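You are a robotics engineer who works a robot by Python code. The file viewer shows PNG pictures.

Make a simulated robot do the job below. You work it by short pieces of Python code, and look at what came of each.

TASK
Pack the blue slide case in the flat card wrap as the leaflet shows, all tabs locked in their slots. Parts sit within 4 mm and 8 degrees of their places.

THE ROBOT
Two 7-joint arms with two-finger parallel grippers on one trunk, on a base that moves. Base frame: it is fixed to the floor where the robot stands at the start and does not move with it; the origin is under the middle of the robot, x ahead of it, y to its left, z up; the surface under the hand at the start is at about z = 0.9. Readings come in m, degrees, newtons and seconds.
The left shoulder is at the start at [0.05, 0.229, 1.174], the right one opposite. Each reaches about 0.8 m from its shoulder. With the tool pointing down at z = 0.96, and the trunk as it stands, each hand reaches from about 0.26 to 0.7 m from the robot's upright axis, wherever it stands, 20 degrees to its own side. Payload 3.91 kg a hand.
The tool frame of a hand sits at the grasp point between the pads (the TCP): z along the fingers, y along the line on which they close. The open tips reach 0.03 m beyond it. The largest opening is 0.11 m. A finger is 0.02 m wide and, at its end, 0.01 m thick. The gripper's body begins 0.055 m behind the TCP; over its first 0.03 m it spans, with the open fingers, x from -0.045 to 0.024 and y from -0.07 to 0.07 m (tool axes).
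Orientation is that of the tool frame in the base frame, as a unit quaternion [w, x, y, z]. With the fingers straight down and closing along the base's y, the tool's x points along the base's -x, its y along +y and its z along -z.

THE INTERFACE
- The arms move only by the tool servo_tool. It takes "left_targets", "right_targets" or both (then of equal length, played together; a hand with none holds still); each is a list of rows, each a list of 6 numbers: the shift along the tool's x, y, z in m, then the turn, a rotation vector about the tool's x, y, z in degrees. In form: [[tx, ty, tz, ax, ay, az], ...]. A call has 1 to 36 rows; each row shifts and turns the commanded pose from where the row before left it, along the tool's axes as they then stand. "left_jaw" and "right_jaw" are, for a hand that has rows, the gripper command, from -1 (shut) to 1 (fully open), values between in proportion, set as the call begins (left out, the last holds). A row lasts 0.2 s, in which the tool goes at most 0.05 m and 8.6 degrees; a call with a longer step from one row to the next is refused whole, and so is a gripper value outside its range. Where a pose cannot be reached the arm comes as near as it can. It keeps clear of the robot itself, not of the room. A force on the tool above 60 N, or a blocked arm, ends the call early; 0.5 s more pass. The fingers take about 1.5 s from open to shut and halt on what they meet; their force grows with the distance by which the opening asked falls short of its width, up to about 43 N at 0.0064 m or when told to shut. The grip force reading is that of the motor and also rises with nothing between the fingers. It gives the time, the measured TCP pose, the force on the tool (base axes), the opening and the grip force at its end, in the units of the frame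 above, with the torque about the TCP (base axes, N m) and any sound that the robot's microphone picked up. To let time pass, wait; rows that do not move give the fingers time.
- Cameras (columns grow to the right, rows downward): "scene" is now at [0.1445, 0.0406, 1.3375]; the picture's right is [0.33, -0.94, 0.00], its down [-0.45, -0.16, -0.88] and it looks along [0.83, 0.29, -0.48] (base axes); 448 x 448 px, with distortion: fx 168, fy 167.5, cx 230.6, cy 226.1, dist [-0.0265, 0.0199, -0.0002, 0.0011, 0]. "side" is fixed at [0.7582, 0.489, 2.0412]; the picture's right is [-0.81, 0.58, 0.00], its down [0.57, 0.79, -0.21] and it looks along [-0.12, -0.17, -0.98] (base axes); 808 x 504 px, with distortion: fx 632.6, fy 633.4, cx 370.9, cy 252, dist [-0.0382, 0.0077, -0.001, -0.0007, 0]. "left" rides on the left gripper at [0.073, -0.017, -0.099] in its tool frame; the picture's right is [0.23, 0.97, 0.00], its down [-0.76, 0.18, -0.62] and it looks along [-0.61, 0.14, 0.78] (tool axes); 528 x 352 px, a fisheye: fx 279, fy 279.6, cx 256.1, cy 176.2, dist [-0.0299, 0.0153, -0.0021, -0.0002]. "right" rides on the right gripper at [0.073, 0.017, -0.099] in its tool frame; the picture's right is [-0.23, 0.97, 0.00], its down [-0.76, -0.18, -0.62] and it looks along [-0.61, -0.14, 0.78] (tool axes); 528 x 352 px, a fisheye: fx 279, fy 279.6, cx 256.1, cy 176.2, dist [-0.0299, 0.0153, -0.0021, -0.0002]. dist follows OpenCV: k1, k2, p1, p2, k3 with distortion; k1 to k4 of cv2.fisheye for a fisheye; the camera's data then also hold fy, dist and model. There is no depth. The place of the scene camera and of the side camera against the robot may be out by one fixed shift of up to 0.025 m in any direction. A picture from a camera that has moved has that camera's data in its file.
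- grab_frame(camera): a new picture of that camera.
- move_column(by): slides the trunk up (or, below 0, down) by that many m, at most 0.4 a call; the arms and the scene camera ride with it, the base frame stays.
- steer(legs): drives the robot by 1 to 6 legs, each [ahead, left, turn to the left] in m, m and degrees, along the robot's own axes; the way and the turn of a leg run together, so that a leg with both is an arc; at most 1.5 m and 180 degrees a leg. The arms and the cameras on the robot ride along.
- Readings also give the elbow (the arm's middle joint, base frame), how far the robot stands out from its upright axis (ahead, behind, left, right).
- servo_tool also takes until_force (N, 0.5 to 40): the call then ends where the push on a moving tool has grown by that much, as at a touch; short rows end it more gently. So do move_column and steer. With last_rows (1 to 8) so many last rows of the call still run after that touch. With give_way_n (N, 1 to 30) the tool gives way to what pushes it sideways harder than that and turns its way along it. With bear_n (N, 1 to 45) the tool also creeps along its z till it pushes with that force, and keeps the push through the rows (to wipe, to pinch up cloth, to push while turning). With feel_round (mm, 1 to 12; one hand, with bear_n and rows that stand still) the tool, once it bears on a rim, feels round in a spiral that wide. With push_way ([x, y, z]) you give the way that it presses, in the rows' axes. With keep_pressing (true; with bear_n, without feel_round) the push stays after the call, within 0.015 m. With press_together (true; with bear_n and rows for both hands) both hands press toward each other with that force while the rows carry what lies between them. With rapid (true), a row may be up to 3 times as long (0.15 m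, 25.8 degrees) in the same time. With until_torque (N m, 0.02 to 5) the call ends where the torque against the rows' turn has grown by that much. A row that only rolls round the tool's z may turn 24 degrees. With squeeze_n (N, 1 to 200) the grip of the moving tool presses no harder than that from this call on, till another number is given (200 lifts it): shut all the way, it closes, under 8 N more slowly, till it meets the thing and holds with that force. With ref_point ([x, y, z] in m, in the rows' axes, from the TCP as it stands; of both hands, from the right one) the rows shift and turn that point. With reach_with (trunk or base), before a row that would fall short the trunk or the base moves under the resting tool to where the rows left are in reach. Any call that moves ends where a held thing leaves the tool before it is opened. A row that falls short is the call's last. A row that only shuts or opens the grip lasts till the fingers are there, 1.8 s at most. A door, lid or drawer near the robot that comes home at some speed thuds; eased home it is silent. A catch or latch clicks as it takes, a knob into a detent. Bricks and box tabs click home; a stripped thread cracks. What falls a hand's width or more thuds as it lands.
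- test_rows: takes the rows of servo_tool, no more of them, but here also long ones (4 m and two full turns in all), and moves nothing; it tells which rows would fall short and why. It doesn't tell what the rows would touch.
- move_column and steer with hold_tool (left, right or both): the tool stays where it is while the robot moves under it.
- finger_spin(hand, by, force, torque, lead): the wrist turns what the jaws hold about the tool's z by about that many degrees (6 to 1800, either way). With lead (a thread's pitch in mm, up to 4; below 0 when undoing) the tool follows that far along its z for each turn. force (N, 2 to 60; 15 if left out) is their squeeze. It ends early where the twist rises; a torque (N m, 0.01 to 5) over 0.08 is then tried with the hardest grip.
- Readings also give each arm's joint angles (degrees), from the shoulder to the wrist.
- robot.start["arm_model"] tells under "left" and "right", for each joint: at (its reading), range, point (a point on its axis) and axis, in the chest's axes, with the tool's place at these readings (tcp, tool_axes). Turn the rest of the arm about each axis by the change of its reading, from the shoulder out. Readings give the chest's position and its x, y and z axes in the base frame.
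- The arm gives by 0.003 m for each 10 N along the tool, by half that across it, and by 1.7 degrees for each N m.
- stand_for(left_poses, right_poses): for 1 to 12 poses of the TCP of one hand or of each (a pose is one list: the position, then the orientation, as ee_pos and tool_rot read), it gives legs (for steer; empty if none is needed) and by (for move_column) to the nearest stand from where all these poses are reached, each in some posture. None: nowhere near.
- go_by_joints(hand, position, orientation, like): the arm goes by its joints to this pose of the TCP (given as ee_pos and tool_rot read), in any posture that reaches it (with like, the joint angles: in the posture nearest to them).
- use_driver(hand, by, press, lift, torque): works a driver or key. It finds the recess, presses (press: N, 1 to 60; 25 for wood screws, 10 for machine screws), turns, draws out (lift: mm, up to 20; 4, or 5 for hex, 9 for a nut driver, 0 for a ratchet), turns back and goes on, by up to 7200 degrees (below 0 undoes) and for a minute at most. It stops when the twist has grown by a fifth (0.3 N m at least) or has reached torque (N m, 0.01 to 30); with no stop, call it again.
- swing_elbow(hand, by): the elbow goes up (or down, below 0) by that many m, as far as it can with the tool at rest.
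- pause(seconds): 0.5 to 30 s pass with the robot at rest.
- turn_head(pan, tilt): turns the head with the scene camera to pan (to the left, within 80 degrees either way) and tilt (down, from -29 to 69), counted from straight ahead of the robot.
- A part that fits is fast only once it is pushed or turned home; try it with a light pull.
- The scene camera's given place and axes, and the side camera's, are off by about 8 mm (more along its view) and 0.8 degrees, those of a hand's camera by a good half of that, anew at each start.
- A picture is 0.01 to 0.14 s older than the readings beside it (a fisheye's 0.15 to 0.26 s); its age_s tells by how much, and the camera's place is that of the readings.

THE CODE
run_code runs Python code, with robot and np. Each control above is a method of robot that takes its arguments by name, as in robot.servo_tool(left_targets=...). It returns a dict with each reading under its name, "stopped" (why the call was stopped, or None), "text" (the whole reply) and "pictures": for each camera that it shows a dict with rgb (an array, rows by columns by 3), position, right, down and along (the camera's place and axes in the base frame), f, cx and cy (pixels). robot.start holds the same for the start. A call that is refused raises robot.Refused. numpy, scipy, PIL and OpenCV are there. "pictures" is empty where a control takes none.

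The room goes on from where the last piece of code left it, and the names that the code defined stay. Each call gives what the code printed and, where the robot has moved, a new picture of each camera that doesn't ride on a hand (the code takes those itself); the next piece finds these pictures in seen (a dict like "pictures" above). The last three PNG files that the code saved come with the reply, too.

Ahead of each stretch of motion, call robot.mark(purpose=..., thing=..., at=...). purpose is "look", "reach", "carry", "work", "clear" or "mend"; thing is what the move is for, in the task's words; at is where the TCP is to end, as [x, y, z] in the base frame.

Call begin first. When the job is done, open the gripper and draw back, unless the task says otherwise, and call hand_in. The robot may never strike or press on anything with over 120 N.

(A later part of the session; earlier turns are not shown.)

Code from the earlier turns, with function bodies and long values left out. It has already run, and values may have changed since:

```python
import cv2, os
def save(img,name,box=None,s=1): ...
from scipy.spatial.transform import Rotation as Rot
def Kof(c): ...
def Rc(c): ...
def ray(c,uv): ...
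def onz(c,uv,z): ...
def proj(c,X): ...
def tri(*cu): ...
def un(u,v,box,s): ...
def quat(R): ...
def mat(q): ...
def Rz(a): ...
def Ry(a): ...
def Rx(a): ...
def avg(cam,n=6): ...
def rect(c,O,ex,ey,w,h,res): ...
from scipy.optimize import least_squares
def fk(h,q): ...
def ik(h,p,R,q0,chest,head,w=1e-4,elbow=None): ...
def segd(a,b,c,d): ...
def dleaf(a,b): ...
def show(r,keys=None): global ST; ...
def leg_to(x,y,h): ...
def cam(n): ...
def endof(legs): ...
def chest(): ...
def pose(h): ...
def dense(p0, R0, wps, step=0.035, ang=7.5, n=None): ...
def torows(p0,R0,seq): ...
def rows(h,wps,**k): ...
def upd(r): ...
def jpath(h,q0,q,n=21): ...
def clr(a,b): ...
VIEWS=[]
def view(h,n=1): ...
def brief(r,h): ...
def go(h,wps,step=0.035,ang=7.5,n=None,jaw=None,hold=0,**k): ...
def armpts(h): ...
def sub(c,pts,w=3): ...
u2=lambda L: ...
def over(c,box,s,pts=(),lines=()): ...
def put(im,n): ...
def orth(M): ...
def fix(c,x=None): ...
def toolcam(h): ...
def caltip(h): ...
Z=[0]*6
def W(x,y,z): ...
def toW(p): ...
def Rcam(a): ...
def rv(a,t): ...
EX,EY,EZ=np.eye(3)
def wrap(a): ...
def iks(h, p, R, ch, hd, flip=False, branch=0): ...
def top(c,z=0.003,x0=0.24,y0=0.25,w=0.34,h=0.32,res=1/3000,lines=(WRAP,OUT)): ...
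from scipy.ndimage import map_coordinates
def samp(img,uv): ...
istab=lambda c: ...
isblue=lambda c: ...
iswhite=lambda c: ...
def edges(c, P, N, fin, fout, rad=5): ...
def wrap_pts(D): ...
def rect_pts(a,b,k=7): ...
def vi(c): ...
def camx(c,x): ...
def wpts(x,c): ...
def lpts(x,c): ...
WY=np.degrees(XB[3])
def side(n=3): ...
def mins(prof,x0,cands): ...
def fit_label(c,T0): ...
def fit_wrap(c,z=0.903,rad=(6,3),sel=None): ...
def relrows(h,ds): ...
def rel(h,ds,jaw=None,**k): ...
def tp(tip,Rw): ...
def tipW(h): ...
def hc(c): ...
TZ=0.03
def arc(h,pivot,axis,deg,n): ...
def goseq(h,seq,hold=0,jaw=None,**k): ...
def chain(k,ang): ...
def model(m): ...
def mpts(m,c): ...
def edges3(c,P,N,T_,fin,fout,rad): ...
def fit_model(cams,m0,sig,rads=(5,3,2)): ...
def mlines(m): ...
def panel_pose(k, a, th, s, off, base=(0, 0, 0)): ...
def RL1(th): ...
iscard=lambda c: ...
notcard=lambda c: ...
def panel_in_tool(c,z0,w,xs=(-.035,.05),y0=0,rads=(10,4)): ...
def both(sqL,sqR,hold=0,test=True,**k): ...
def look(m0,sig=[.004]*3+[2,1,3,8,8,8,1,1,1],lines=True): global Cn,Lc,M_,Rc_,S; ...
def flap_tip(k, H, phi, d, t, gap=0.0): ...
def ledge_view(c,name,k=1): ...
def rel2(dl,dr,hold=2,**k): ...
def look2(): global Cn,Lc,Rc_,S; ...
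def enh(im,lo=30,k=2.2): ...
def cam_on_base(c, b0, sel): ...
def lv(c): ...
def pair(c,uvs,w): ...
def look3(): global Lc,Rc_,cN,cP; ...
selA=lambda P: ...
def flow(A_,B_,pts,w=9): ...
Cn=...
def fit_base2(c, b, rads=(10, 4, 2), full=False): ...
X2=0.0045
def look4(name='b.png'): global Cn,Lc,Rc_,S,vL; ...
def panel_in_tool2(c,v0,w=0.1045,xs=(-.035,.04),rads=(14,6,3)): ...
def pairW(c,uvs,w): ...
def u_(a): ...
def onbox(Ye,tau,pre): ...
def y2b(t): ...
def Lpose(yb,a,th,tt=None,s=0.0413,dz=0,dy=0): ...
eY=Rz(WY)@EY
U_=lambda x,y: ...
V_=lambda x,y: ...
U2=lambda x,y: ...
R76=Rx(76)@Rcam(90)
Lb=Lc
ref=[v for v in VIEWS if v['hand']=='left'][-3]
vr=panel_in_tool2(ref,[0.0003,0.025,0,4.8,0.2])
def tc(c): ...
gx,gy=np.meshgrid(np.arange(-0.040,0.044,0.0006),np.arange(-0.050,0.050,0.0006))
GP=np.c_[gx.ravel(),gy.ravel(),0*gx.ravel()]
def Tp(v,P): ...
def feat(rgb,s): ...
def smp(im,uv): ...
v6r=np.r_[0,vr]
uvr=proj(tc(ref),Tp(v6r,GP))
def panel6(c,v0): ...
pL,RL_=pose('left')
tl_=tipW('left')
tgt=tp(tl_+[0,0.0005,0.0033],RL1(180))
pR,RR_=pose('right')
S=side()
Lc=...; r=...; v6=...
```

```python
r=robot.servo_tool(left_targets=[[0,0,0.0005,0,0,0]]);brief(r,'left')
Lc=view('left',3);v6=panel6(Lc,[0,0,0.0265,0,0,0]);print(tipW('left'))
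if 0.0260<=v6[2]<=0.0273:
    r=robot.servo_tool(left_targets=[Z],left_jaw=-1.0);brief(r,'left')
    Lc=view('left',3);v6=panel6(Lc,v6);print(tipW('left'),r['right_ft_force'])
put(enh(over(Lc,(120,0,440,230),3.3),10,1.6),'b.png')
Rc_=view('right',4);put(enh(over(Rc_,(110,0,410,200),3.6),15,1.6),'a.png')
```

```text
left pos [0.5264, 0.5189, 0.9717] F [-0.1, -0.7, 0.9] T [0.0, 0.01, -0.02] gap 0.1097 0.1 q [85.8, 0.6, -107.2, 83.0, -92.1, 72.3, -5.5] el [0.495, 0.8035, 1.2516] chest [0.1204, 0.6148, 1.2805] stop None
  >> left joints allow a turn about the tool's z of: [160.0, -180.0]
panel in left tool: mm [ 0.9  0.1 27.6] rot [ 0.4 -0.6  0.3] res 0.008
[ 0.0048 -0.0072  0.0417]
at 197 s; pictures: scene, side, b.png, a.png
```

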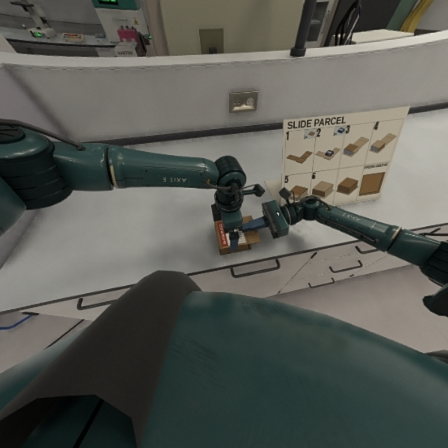

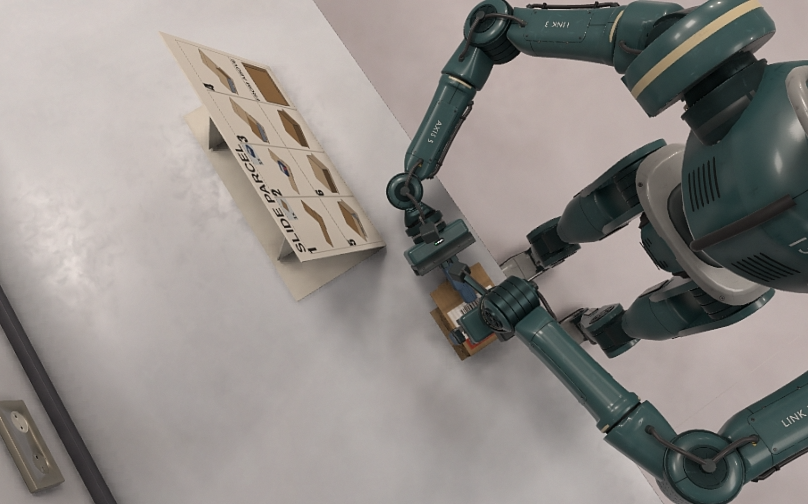

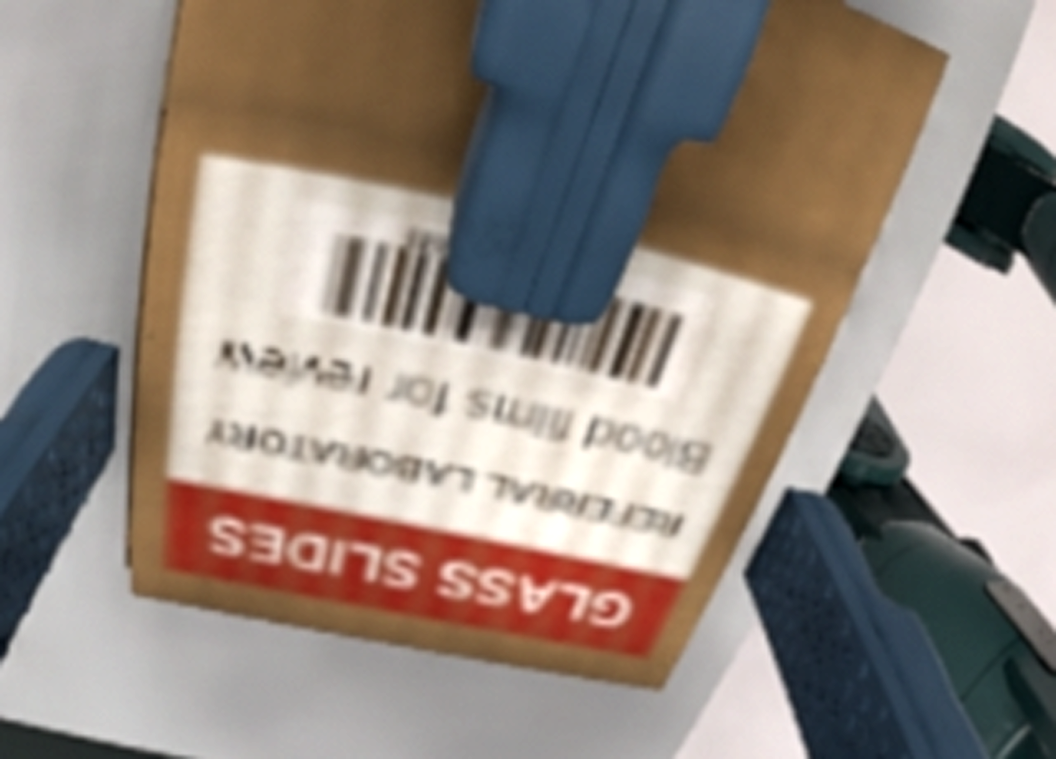

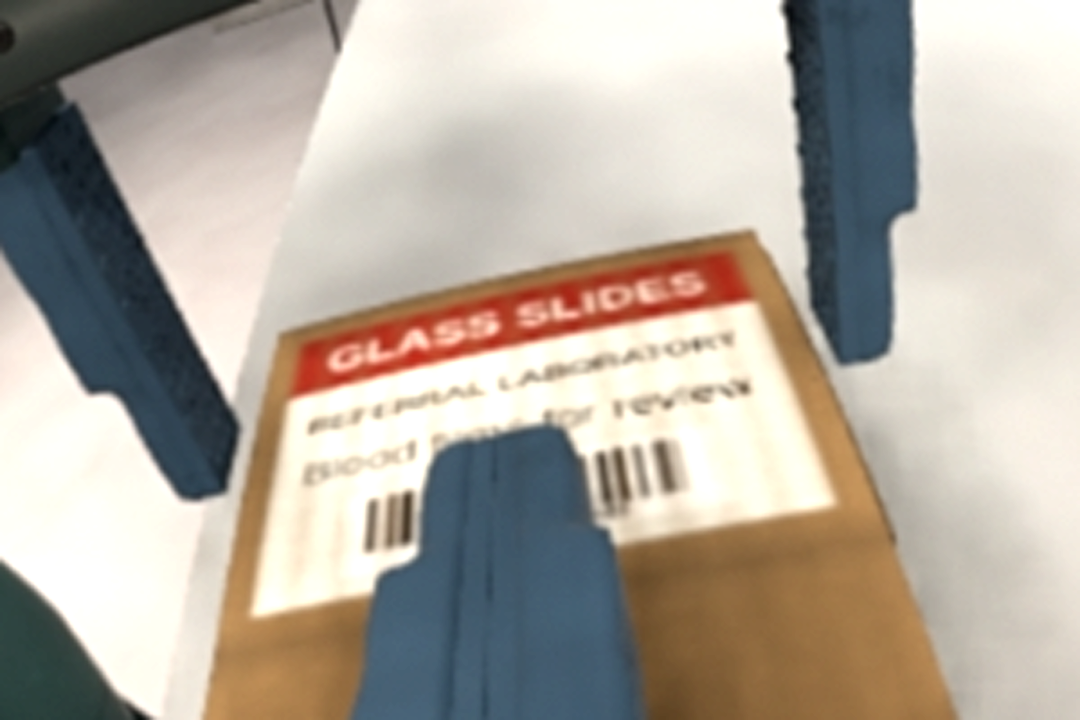

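```python
for i in range(2):
    Lc=view('left',3);v6=panel6(Lc,[0,0,0.0265,0,0,0])
r=robot.grab_frame(camera='left');print(r['text'][:900])
```

```text
panel in left tool: mm [ 0.9  0.1 27.6] rot [ 0.4 -0.6  0.3] res 0.008
panel in left tool: mm [ 0.9  0.1 27.6] rot [ 0.4 -0.6  0.3] res 0.008
taken
at 197 s; pictures: none, as the robot has not moved
```

```python
r=robot.servo_tool(left_targets=[[0,0,0.001,0,0,0]]);brief(r,'left')
Lc=view('left',3);v6=panel6(Lc,[0,0,0.0265,0,0,0]);print(tipW('left'))
if 0.0258<=v6[2]<=0.0272:
    r=robot.servo_tool(left_targets=[Z],left_jaw=-1.0);brief(r,'left')
    Lc=view('left',3);v6=panel6(Lc,v6);print(tipW('left'),r['right_ft_force'])
```

```text
left pos [0.5271, 0.5191, 0.9697] F [0.4, 0.5, -0.3] T [0.01, -0.03, 0.0] gap 0.1097 0.1 q [85.6, 0.4, -107.3, 82.8, -92.3, 72.1, -5.4] el [0.4929, 0.8022, 1.2493] chest [0.1204, 0.6149, 1.2805] stop None
  >> left joints allow a turn about the tool's z of: [160.0, -180.0]
panel in left tool: mm [ 1.   0.5 26. ] rot [ 0.4 -0.6  0.3] res 0.008
[ 0.0055 -0.0069  0.0397]
left pos [0.5275, 0.5191, 0.9698] F [2.5, -0.8, 0.7] T [0.01, 0.07, -0.03] gap 0.1024 42.8 q [85.6, 0.5, -107.3, 82.9, -92.4, 72.1, -5.3] el [0.4937, 0.8036, 1.2544] chest [0.1207, 0.6147, 1.2805] stop None
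  >> left joints allow a turn about the tool's z of: [160.0, -180.0]
panel in left tool: mm [ 0.2  0.3 25.6] rot [ 0.3 -0.6  0.2] res 0.008
[ 0.0059 -0.0069  0.0398] [-0.1, -0.3, 15.2]
at 198 s; pictures: scene, side
```

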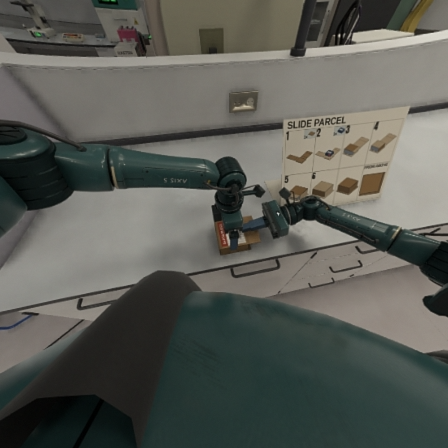

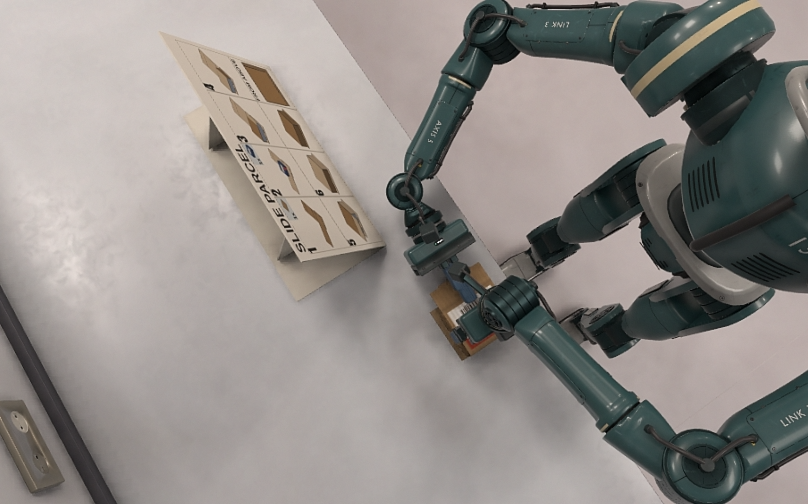

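```python
L_before=Lc;S_before=side();C_before=avg('scene',6)
H2b=np.array([X2,0.0353,0.0406]);H2c=H2b+0.0895*u_(180)
R56=Rx(56)@Rcam(90)
pR,RR_=pose('right');UN=0.0085   # preload of the right arm that its aim must make up
up=lambda w:(w[0]+EZ*UN,w[1])
wps=[up(tp((X2,-0.046,0.057),R76)),up(tp((X2,-0.072,0.057),Rx(62)@Rcam(90))),up(tp(flap_tip(3,H2c,0,0.025,56,0.003),R56))]
sqR=[wps[0]]+dense(*wps[0],wps[1:],n=3)
phis=[9,18,27,36,45,55]
sqR+=[up(tp(flap_tip(3,H2c+EZ*(0.002 if f>50 else 0),f,0.026,56),R56)) for f in phis]
pL,RL_=pose('left');a_=arc('left',H2b,(1,0,0),-2.8,2);dn=lambda w:(w[0]-EZ*0.001+Rz(WY)@EX*0.0003,w[1])
sqL=[dn((pL,RL_))]*(len(sqR)-2)+[dn(w) for w in a_]
print([round(float(clr(p-EZ*UN,R)),3) for p,R in sqR]);print(toW(sqR[-1][0]-EZ*UN+TZ*sqR[-1][1][:,2]))
robot.mark(purpose='work',thing='flap of the FOLD LAST arm',at=[float(x) for x in sqR[-1][0]-EZ*UN])
r=both(sqL,sqR,hold=3)
def look5():
    global S,Lc,Rc_,Cn,v6
    S=side();Lc=view('left',3);Rc_=view('right',6);Cn=avg('scene',6);v6=panel6(Lc,v6)
    print('left tool',Rot.from_matrix(Rz(-WY)@pose('left')[1]@RL1(180).T).as_rotvec(degrees=True).round(1),tipW('left'))
    put(enh(over(Rc_,(110,0,410,200),3.6),15,1.8),'a.png');put(enh(over(Lc,(120,0,440,230),3.3),10,1.6),'b.png')
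    put(np.hstack([enh(over(S,(420,290,520,375),7),20,1.8),enh(over(Cn,(205,190,280,275),7),20,1.8)]),'c.png')
look5()
```

```text
[0.073, 0.06, 0.05, 0.044, 0.041, 0.039, 0.039, 0.04, 0.043, 0.047]
[ 0.0045 -0.0705  0.0223]
left pos [0.527, 0.5206, 0.9683] F [-1.9, 1.8, -3.1] T [0.37, -0.1, -0.02] gap 0.1024 43.0 q [85.4, 2.1, -106.9, 84.5, -93.0, 70.5, -5.7] el [0.4935, 0.8151, 1.2485] chest [0.1214, 0.6131, 1.2795] stop None
  >> left joints allow a turn about the tool's z of: [160.0, -180.0]
  >> right joints allow a turn about the tool's z of: [300.0, -90.0]
right pos [0.5222, 0.4299, 0.9416] F [0.4, -1.2, 3.4] T [0.01, -0.02, -0.02] gap 0.0 0.1 q [38.1, 55.0, -62.7, 95.1, -62.8, 53.2, -81.1] el [0.2676, 0.1321, 1.1374] chest [0.1214, 0.6131, 1.2795] stop None
  >> left joints allow a turn about the tool's z of: [160.0, -180.0]
  >> right joints allow a turn about the tool's z of: [300.0, -90.0]
tips [ 0.0053 -0.0065  0.0383] [ 0.0039 -0.0717  0.0243]
panel in left tool: mm [ 0.2  0.3 25.7] rot [ 0.2 -2.4  0.2] res 0.008
left tool [-2.1 -0.  -0.5] [ 0.0053 -0.0065  0.0383]
at 201 s; pictures: scene, side, a.png, b.png, c.png
```

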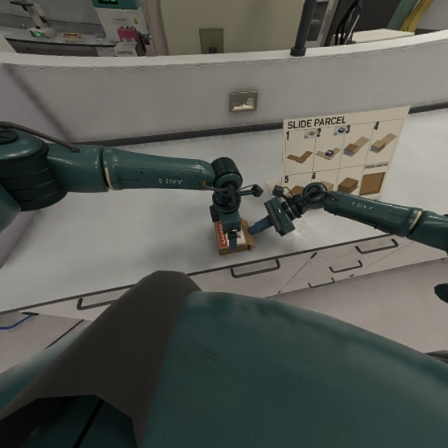

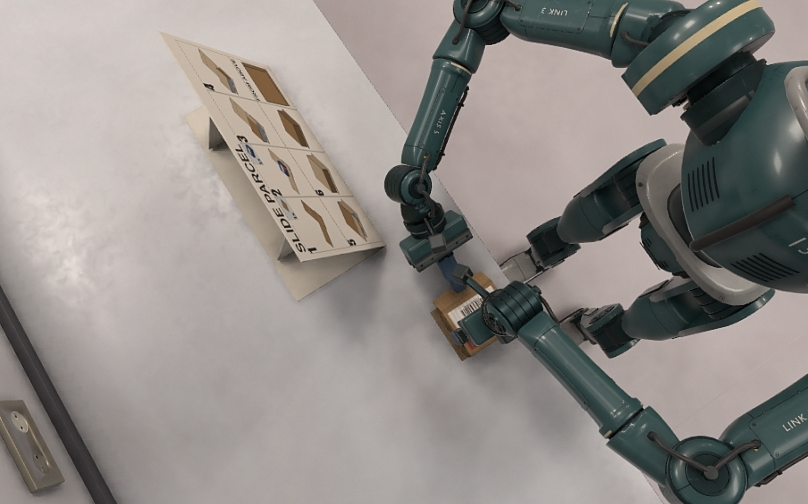

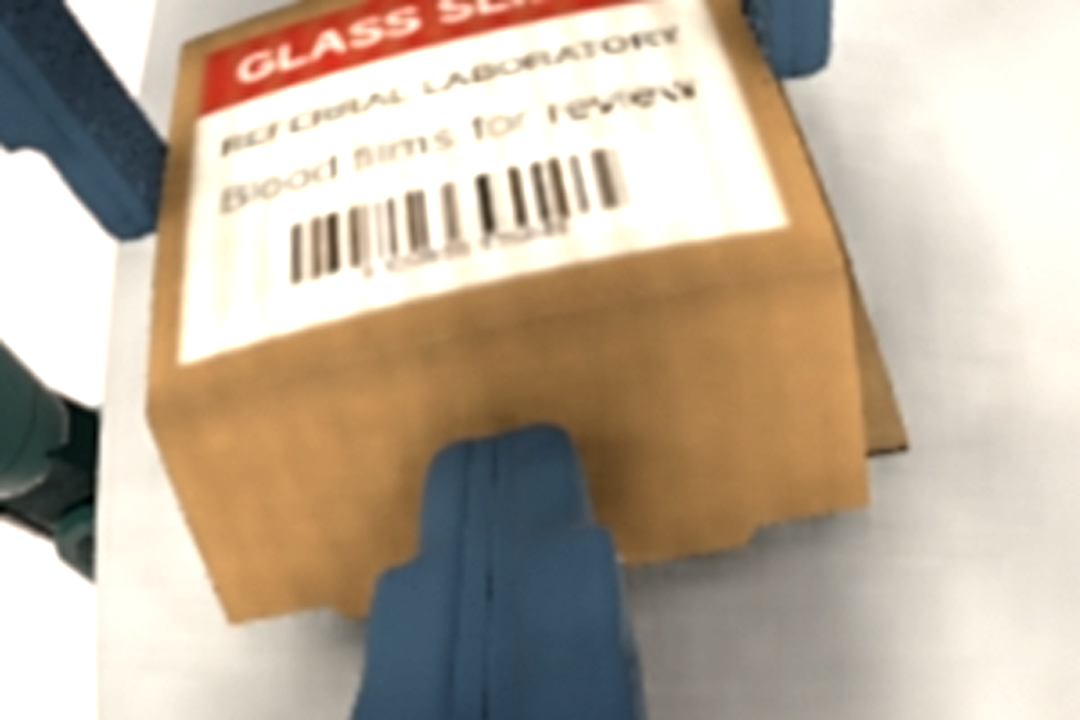

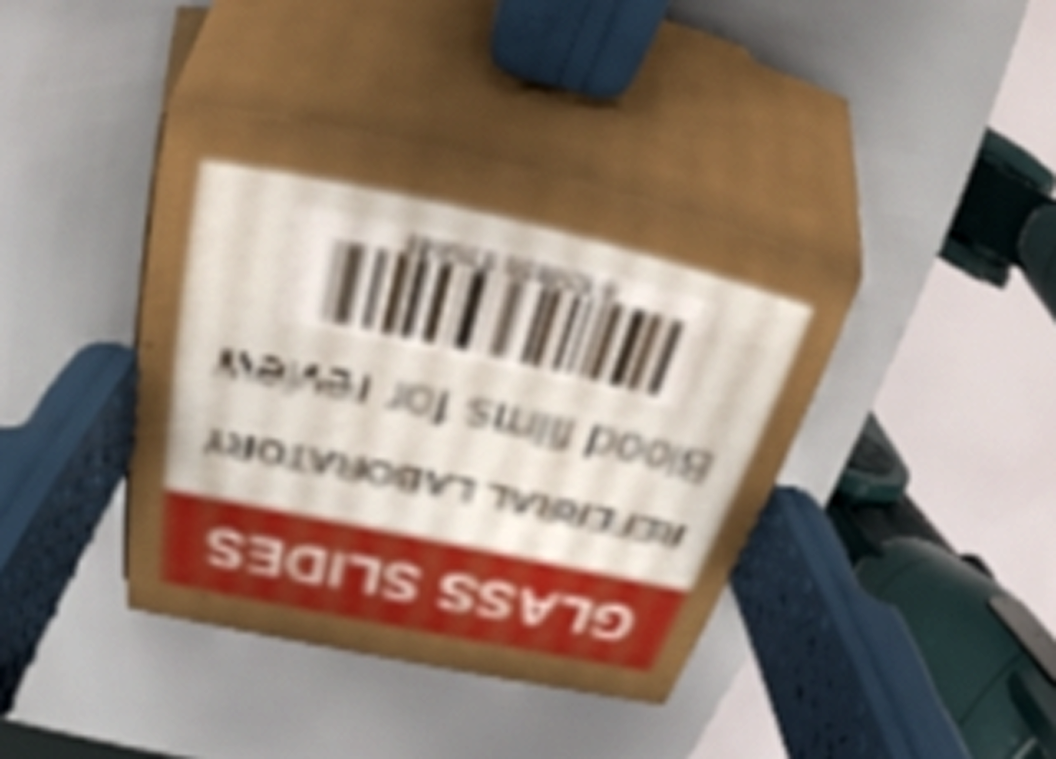

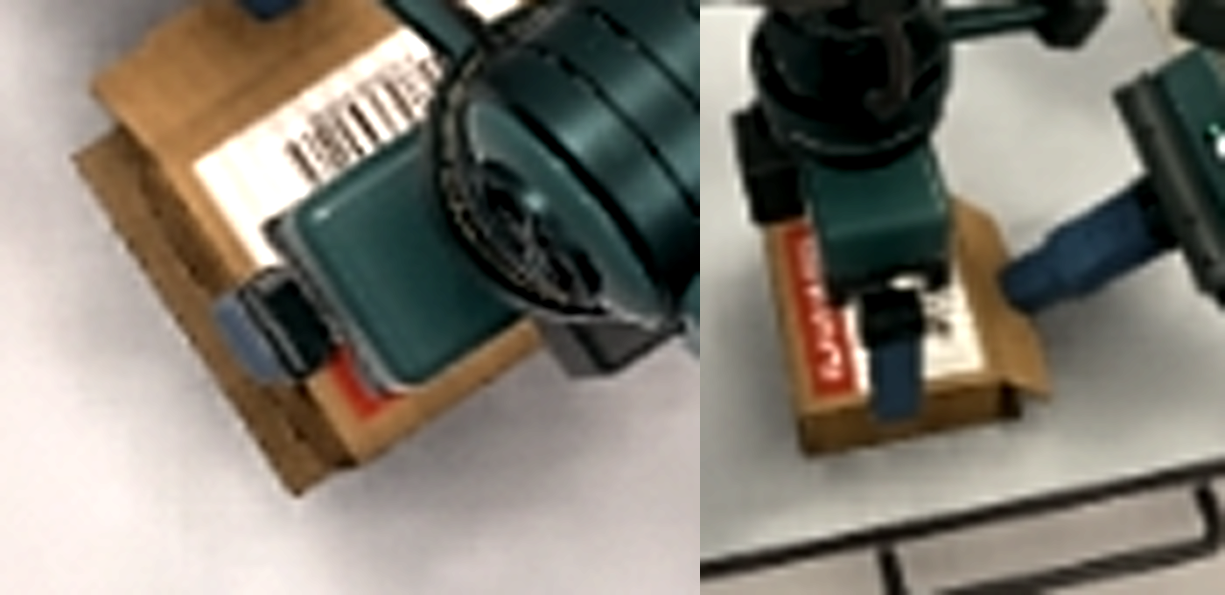

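```python
c=fix(Rc_)
h=pairW(c,[U_(148,412),U_(846,262)],0.1045);f_=pairW(c,[U_(230,623),U_(869,507)],0.1045)
print(h,f_,np.linalg.norm((h-f_).mean(0)),np.degrees(np.arctan2(*(h-f_).mean(0)[[2,1]])))
print('ledge',toW(onz(c,[U_(907,445)],0.903)))
print('tab',toW(onz(c,[U_(750,545),U_(757,526)],0.9+f_[0,2]-0.002)))
flow(dict(S_before,hand='left'),S,[(0.068,-0.066,0.003),(0.068,0.036,0.003),(0.056,0.035,0.042)],5)
bS=fit_base2(S,(0.003,-0.010,90.1),rads=(3,2,2))
```

```text
[[-0.047  -0.0537  0.0408]
 [ 0.0575 -0.0552  0.0408]] [[-0.0476 -0.0795  0.0124]
 [ 0.0569 -0.081   0.0124]] 0.038386981676188474 47.73129370281551
ledge [[ 0.0686 -0.0678  0.003 ]]
tab [[ 0.0375 -0.0829  0.0104]
 [ 0.0393 -0.08    0.0104]]
[[431.38 311.3    0.09  -0.01]
 [463.38 359.93   0.02   0.41]
 [472.27 354.72   0.09   0.63]]
base 3 12 0 0.19 [ 3.8 -9.2] 89.08
at 201 s; pictures: none, as the robot has not moved
```

```python
H2c=np.array([X2,-0.0540,0.0403])
sqR=[tp(flap_tip(3,H2c+EZ*dz,f,d,56),R56) for f,d,dz in [(52,0.028,0),(57,0.031,0),(62,0.031,0),(66,0.0305,0.002),(70,0.030,0.0045)]]
a_=arc('left',H2b,(1,0,0),-3.0,2)
sqL=[pose('left')]*3+[(p+EZ*0.00035*(i+1),R) for i,(p,R) in enumerate(a_)]
print([toW(p+TZ*R[:,2]) for p,R in sqR])
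robot.mark(purpose='work',thing='flap of the FOLD LAST arm',at=[float(x) for x in sqR[-1][0]])
r=both(sqL,sqR,hold=3)
look5()
```

```text
[array([ 0.0045, -0.073 ,  0.0196]), array([ 0.0045, -0.0723,  0.0152]), array([ 0.0045, -0.0708,  0.0141]), array([ 0.0045, -0.0694,  0.0158]), array([ 0.0045, -0.0679,  0.0179])]
left pos [0.528, 0.5228, 0.9697] F [0.1, 4.4, -5.5] T [0.4, 0.01, -0.03] gap 0.1024 43.2 q [85.1, 4.4, -106.3, 86.7, -93.8, 68.1, -5.4] el [0.4953, 0.8225, 1.2486] chest [0.1217, 0.6131, 1.2795] stop None
  >> left joints allow a turn about the tool's z of: [160.0, -180.0]
  >> right joints allow a turn about the tool's z of: [310.0, -90.0]
right pos [0.5242, 0.432, 0.9331] F [0.2, -5.2, 3.9] T [0.09, -0.01, -0.02] gap 0.0 0.0 q [37.0, 54.1, -62.3, 93.8, -62.0, 52.8, -83.1] el [0.2673, 0.1343, 1.1294] chest [0.1217, 0.6131, 1.2795] stop None
  >> left joints allow a turn about the tool's z of: [160.0, -180.0]
  >> right joints allow a turn about the tool's z of: [310.0, -90.0]
tips [ 0.0063 -0.0058  0.0398] [ 0.0059 -0.0692  0.0162]
panel in left tool: mm [ 0.3  0.3 25.9] rot [ 0.3 -3.8  0.2] res 0.009
left tool [-5.  -0.1 -0.2] [ 0.0063 -0.0058  0.0398]
at 203 s; pictures: scene, side, a.png, b.png, c.png
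```

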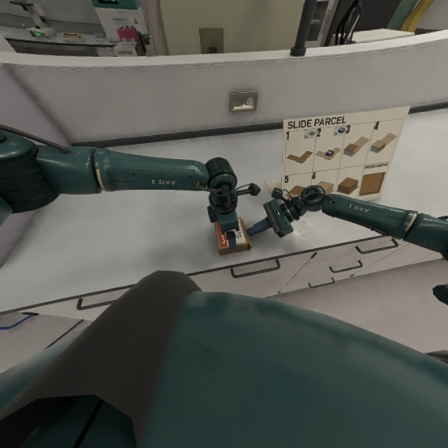

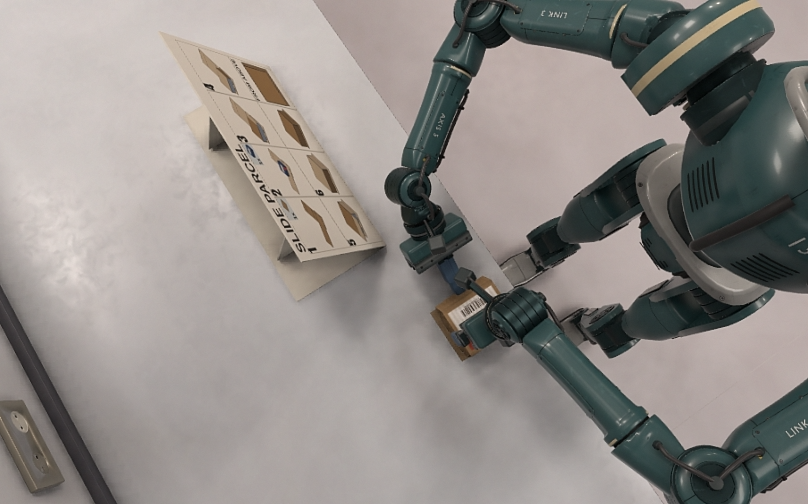

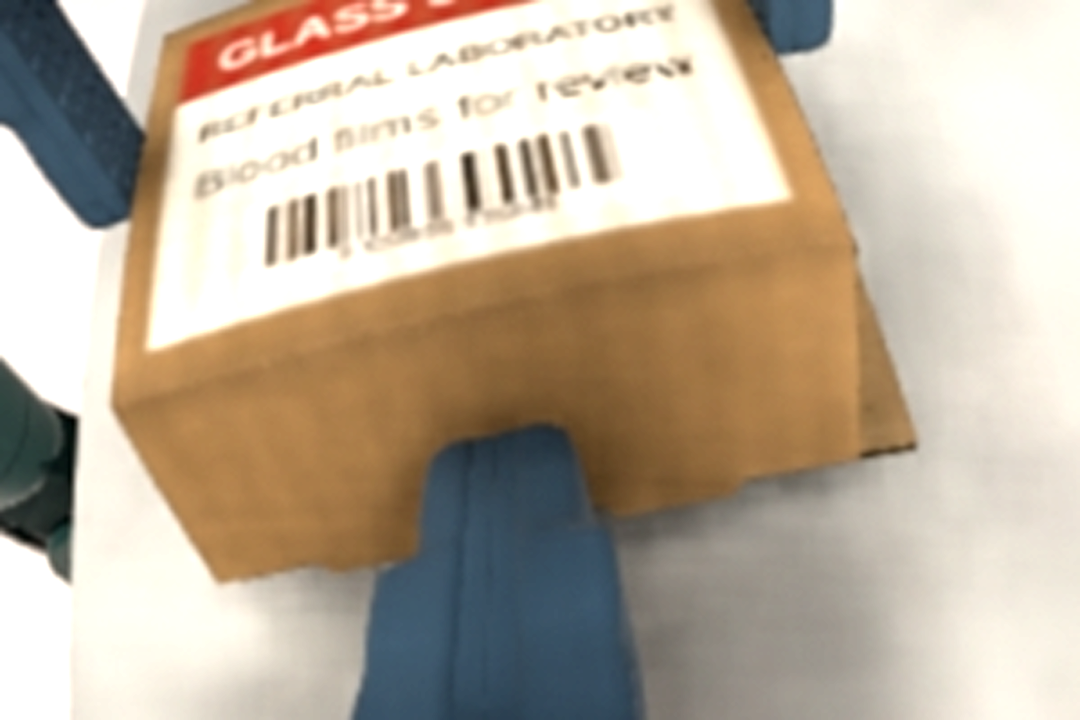

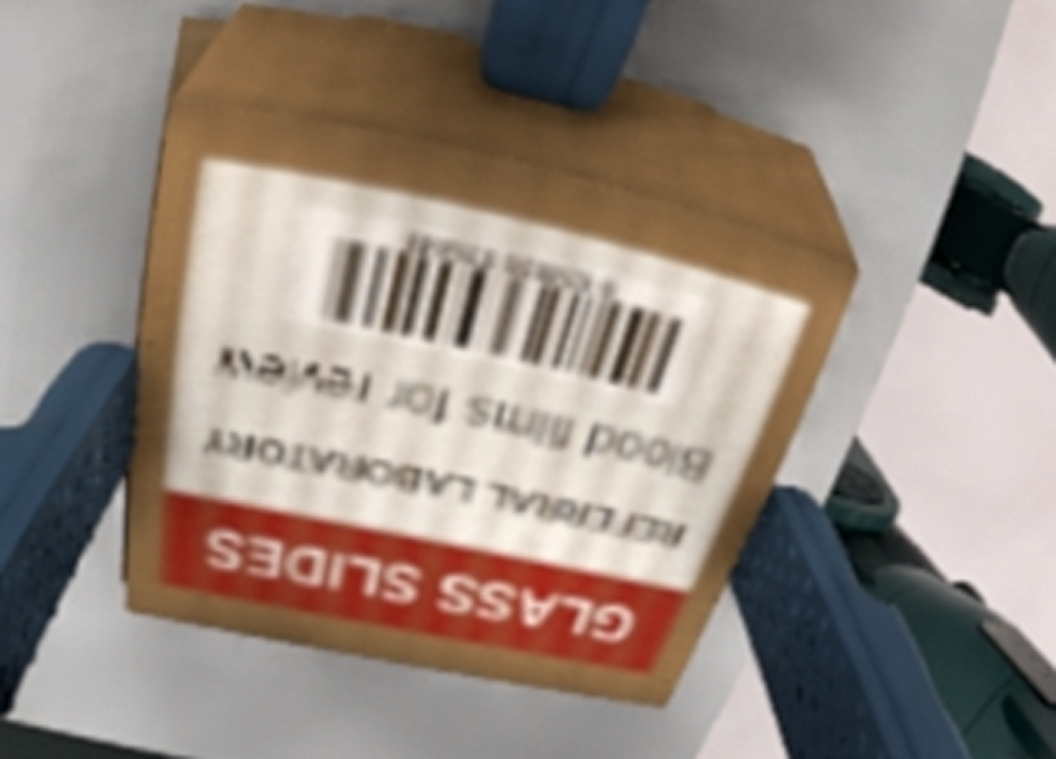

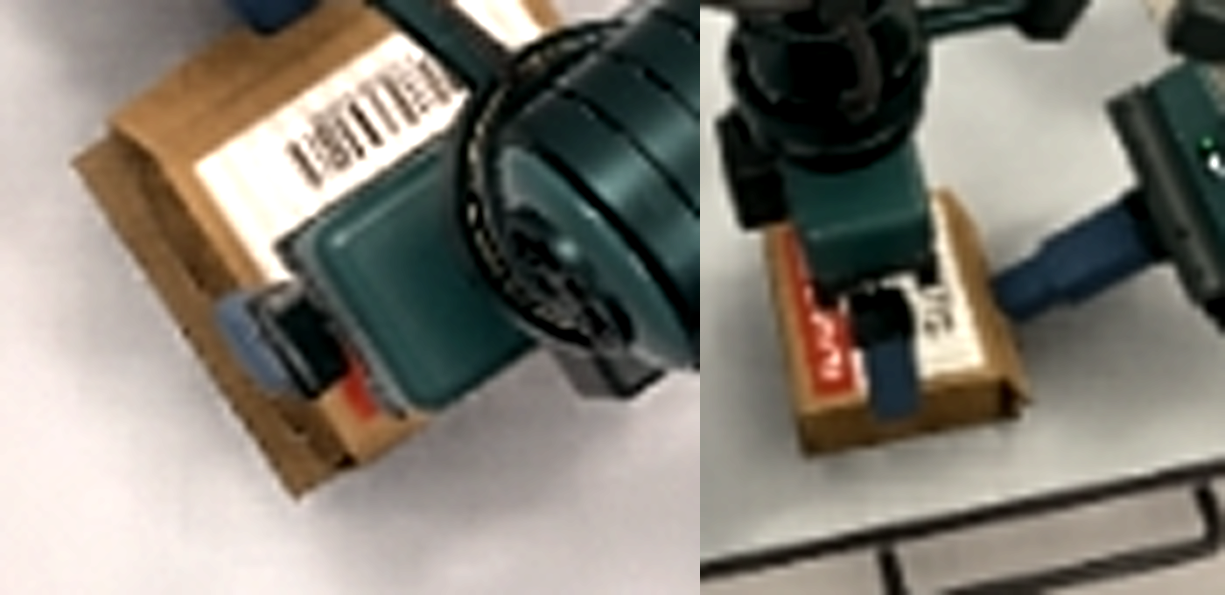

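```python
c=fix(Rc_)
def meas(hl,hr,fl,fr,le):
    c=fix(Rc_)
    h=pairW(c,[U_(*hl),U_(*hr)],0.1045);f_=pairW(c,[U_(*fl),U_(*fr)],0.1045)
    print('hinge',h,'\nflap',f_,np.linalg.norm((h-f_).mean(0)).round(4),np.degrees(np.arctan2(*(h-f_).mean(0)[[2,1]])).round(1))
    print('ledge',toW(onz(c,[U_(*le)],0.903)),toW(onz(c,[U_(*le)],0.902)))
meas((112,404),(852,238),(219,582),(861,458),(917,445))
# label pose in the right camera
def panelR(c,v0=None):
    d=fix(c);rgb=c['rgb'].astype(float)
    R0=Rz(WY)@RL1(180)
    bad=cv2.dilate((rgb[...,2]>1.15*rgb[...,0]+3).astype(np.uint8),np.ones((11,11),np.uint8)).astype(float);bad[:5]=1
    v=np.array([0.005,-0.0065,0.042,0,0,0] if v0 is None else v0,float)
    T_=lambda v,P:P@(Rz(WY)@Rot.from_rotvec(v[3:],degrees=True).as_matrix()@RL1(180)).T+W(*v[:3])
    for s in (4,2,1):
        T=smp(feat(ref['rgb'],s),uvr);F=feat(c['rgb'],s);ok=smp(bad,proj(d,T_(v,GP)))<.1
        so=least_squares(lambda v:smp(F,proj(d,T_(v,GP[ok])))-T[ok],v,x_scale=[.001]*3+[1]*3,loss='soft_l1',f_scale=.03,max_nfev=30);v=so.x
    print('label by right cam: mm',(v[:3]*1000).round(1),'rot',v[3:].round(1),'res',np.abs(so.fun).mean().round(3),'hinge',toW(T_(v,np.array([[0.0475,0,0]]))));return v
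for c_ in [v for v in VIEWS if v['hand']=='right'][-3:]: vR6=panelR(c_)
```

```text
hinge [[-0.0471 -0.0543  0.0435]
 [ 0.0574 -0.0551  0.0435]] 
flap [[-0.0468 -0.0702  0.0092]
 [ 0.0577 -0.071   0.0092]] 0.0378 65.1
ledge [[ 0.0691 -0.0676  0.003 ]] [[ 0.0694 -0.0671  0.002 ]]
label by right cam: mm [ 4.3 -7.9 42.7] rot [ 0.7 -0.3 -0.2] res 0.039 hinge [[ 0.0041 -0.0554  0.0421]]
label by right cam: mm [ 5.1 -6.9 41.5] rot [ 0.4 -0.2 -0.5] res 0.023 hinge [[ 0.0046 -0.0544  0.0412]]
label by right cam: mm [ 5.  -7.  43.4] rot [-1.  -0.2 -0.2] res 0.022 hinge [[ 0.0048 -0.0545  0.0442]]
at 203 s; pictures: none, as the robot has not moved
```

```python
robot.mark(purpose='work',thing='flap of the FOLD LAST arm',at=[float(x) for x in pose('right')[0]+eY*0.007])
r=rel2([(0,-0.0002,0)]*3,[(0,0.0024,0.0003)]*3,hold=2)
look5()
```

```text
left pos [0.5276, 0.5222, 0.9729] F [-0.1, 6.1, -1.2] T [0.26, 0.03, 0.02] gap 0.1024 43.3 q [85.2, 4.6, -106.1, 87.0, -93.7, 68.0, -5.5] el [0.4937, 0.8247, 1.2503] chest [0.1217, 0.6131, 1.2795] stop None
  >> left joints allow a turn about the tool's z of: [160.0, -180.0]
  >> right joints allow a turn about the tool's z of: [310.0, -90.0]
right pos [0.5238, 0.4397, 0.9344] F [-0.3, -5.2, 0.7] T [-0.02, -0.01, 0.02] gap 0.0 0.0 q [37.5, 53.5, -62.9, 94.3, -63.1, 52.2, -81.7] el [0.2707, 0.1385, 1.1298] chest [0.1217, 0.6131, 1.2795] stop None
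  >> left joints allow a turn about the tool's z of: [160.0, -180.0]
  >> right joints allow a turn about the tool's z of: [310.0, -90.0]
tips [ 0.0059 -0.0066  0.043 ] [ 0.0052 -0.0616  0.0174]
panel in left tool: mm [ 0.3  0.3 25.9] rot [ 0.3 -3.8  0.2] res 0.009
left tool [-5.4 -0.2 -0.4] [ 0.0059 -0.0066  0.043 ]
at 204 s; pictures: scene, side, a.png, b.png, c.png
```

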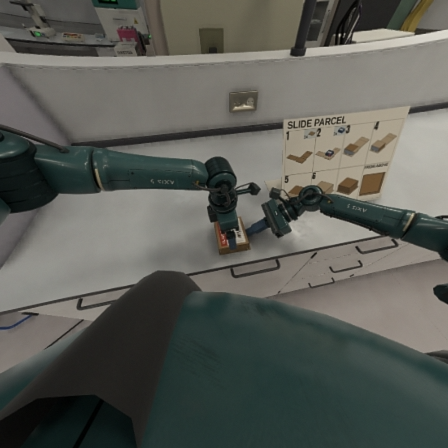

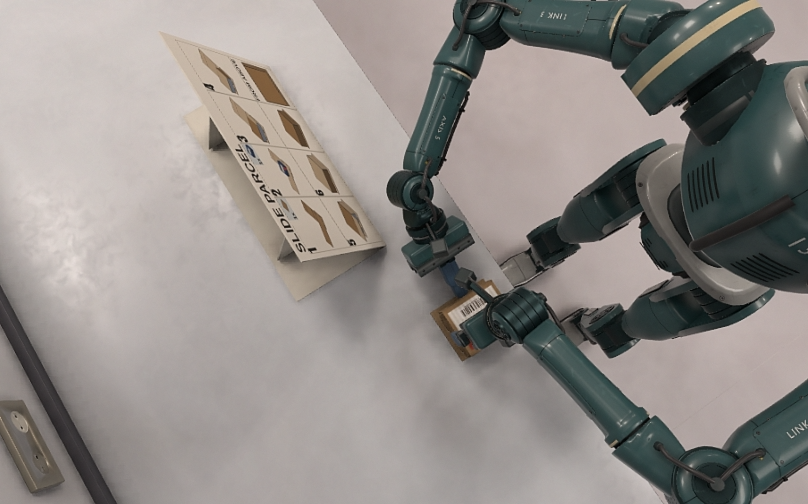

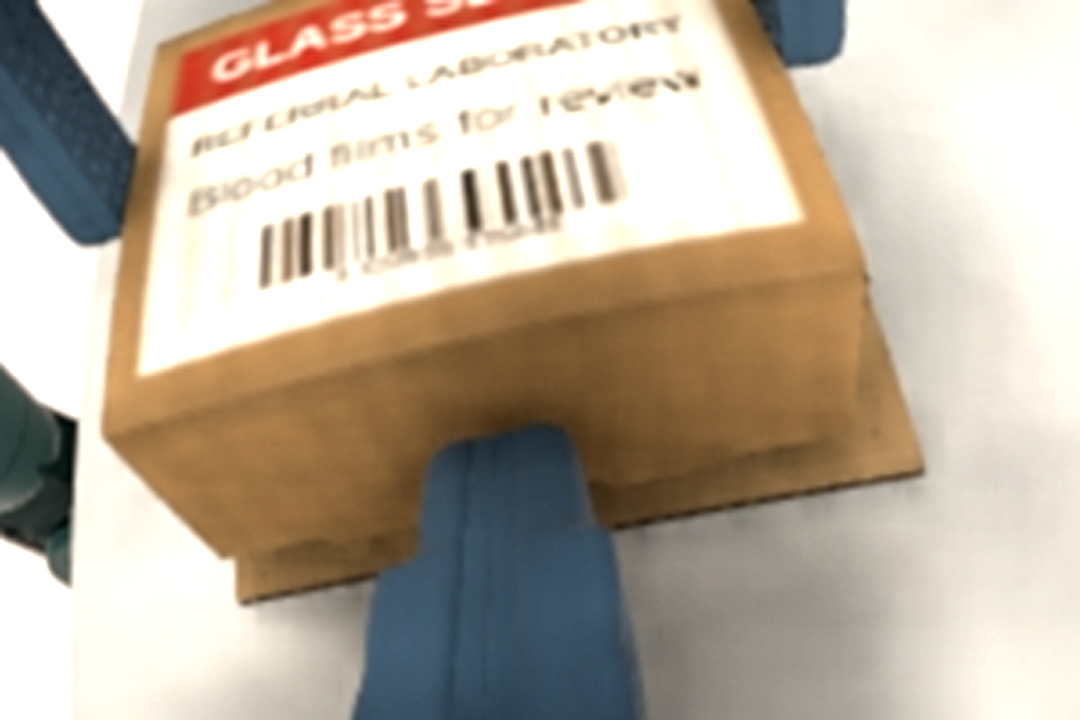

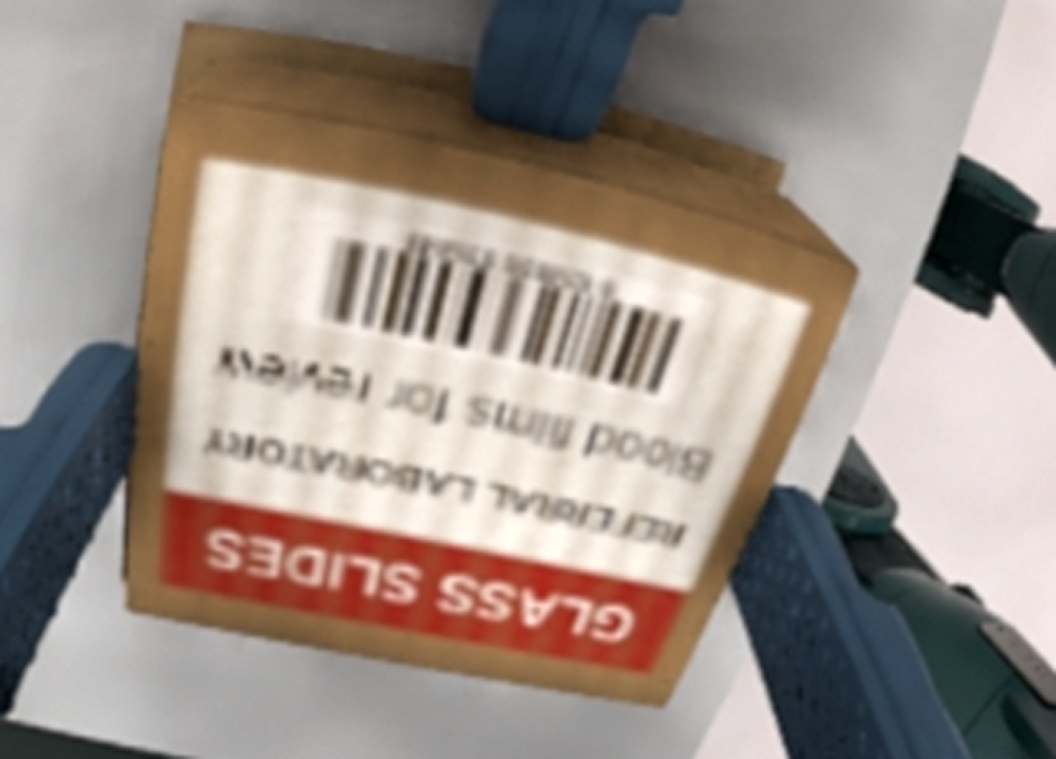

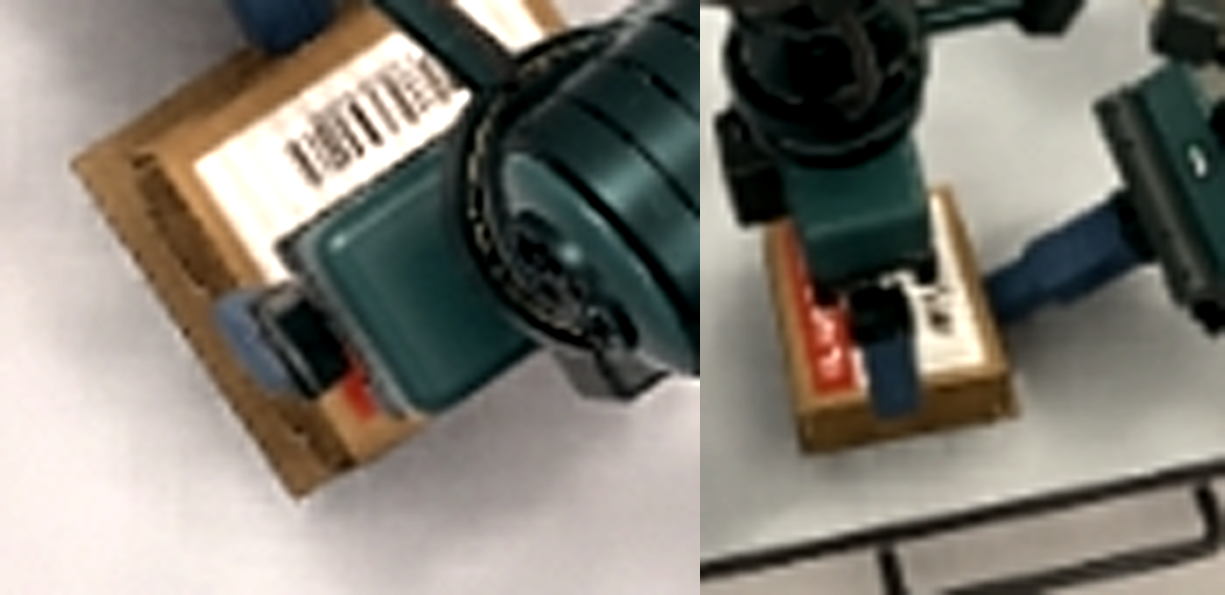

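```python
Rc_=view('right',12);c=fix(Rc_)
meas((104,441),(865,270),(222,557),(853,418),(924,470))
le=pairW(c,[U_(238,601),U_(924,470)],0.1163);print(le)
vR6=panelR(Rc_)
def strip(c,le,name):
    # ledge plane seen from above; rows: 0 mm = ledge's outer edge, upward = inward
    ex_=W(*le[1])-W(*le[0]);ex_/=np.linalg.norm(ex_);ey_=np.cross(EZ,ex_)
    im=rect(c,W(*le[0])-ex_*0.004+ey_*0.026,ex_,-ey_,0.124,0.030,0.0001)
    im=enh(im,35,2.6)
    for mm,col in [(8.2,(255,0,0)),(13.6,(0,0,255))]:
        y=int((26-mm)*10)
        for x in range(0,im.shape[1],40): cv2.line(im,(x,y),(x+4,y),col,1)
    return im
put(np.vstack([strip(c,le,'a'),enh(over(Rc_,(166,105,373,175),6),35,2.6)[:,:1240]]),'a.png')
```

```text
hinge [[-0.0479 -0.0531  0.0447]
 [ 0.0566 -0.0536  0.0447]] 
flap [[-0.0468 -0.0583  0.0093]
 [ 0.0577 -0.0566  0.0093]] 0.0357 83.4
ledge [[ 0.0684 -0.0647  0.003 ]] [[ 0.0687 -0.0642  0.002 ]]
[[-0.0476 -0.0636  0.0019]
 [ 0.0687 -0.0642  0.0019]]
label by right cam: mm [ 4.4 -4.8 45.1] rot [-1.4 -0.2 -0.3] res 0.02 hinge [[ 0.0042 -0.0523  0.0463]]
at 204 s; pictures: a.png
```

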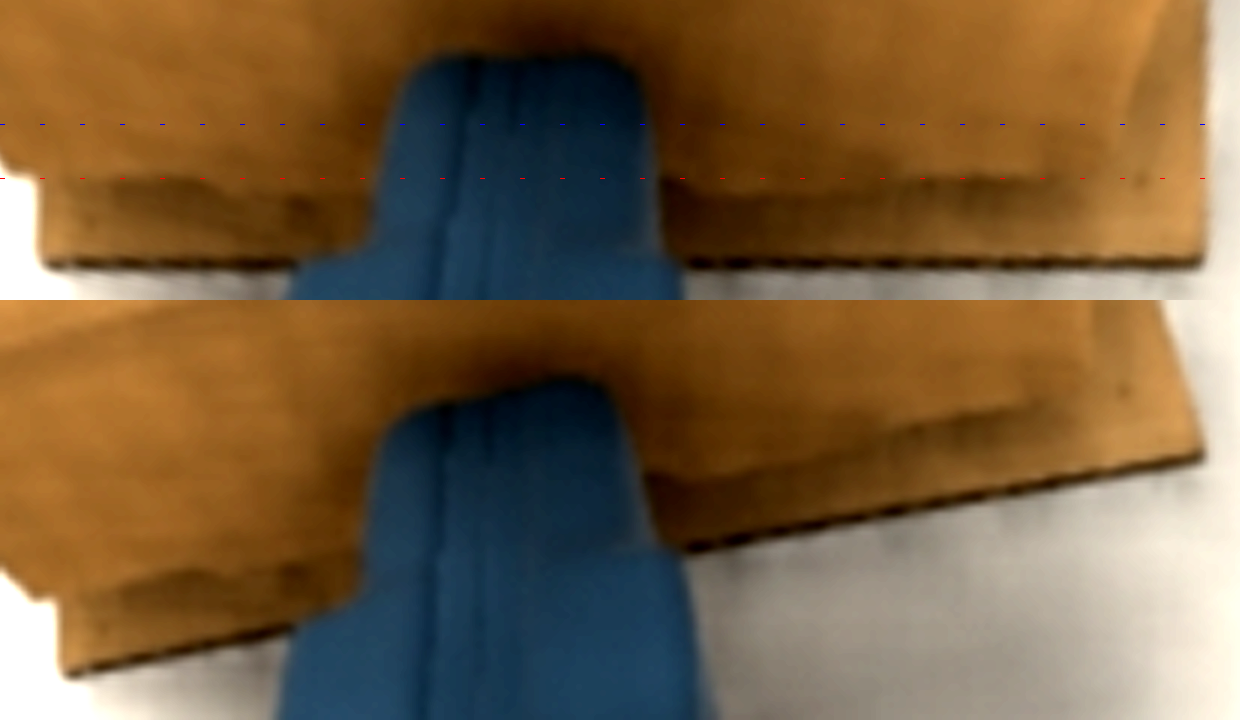

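```python
r=rel('right',[(0,0.0018,-0.0003),(0,0,0)]);print(r['left_ft_force'],tipW('right'))
def look6():
    global Rc_,le,vR6,lepx
    A=Rc_;Rc_=view('right',12);c=fix(Rc_)
    g=lambda c:cv2.cvtColor(c['rgb'],cv2.COLOR_RGB2GRAY)
    lepx=cv2.calcOpticalFlowPyrLK(g(A),g(Rc_),np.float32(lepx).reshape(-1,1,2),None,winSize=(11,11),maxLevel=1)[0].reshape(-1,2)
    le=pairW(c,lepx,0.1163);print('ledge',le);vR6=panelR(Rc_,vR6)
    put(np.vstack([strip(c,le,'a'),enh(over(Rc_,(166,65,373,185),6),35,2.6)[:,:1240]]),'a.png')
lepx=[U_(238,601),U_(924,470)];look6()
```

```text
right pos [0.5232, 0.4389, 0.9343] F [0.5, -4.9, 1.8] T [-0.05, 0.01, -0.04] gap 0.0 0.1 q [37.4, 53.4, -62.9, 94.4, -63.3, 51.9, -81.6] el [0.2707, 0.1385, 1.1298] chest [0.1218, 0.613, 1.2795] stop None
  >> right joints allow a turn about the tool's z of: [310.0, -90.0]
[-1.3, 5.0, -1.6] [ 0.0047 -0.0624  0.0173]
ledge [[-0.0472 -0.0635  0.0023]
 [ 0.0691 -0.0642  0.0023]]
label by right cam: mm [ 5.  -4.8 45.7] rot [-1.4 -0.3 -0.4] res 0.02 hinge [[ 0.0047 -0.0523  0.0469]]
at 204 s; pictures: scene, side, a.png
```

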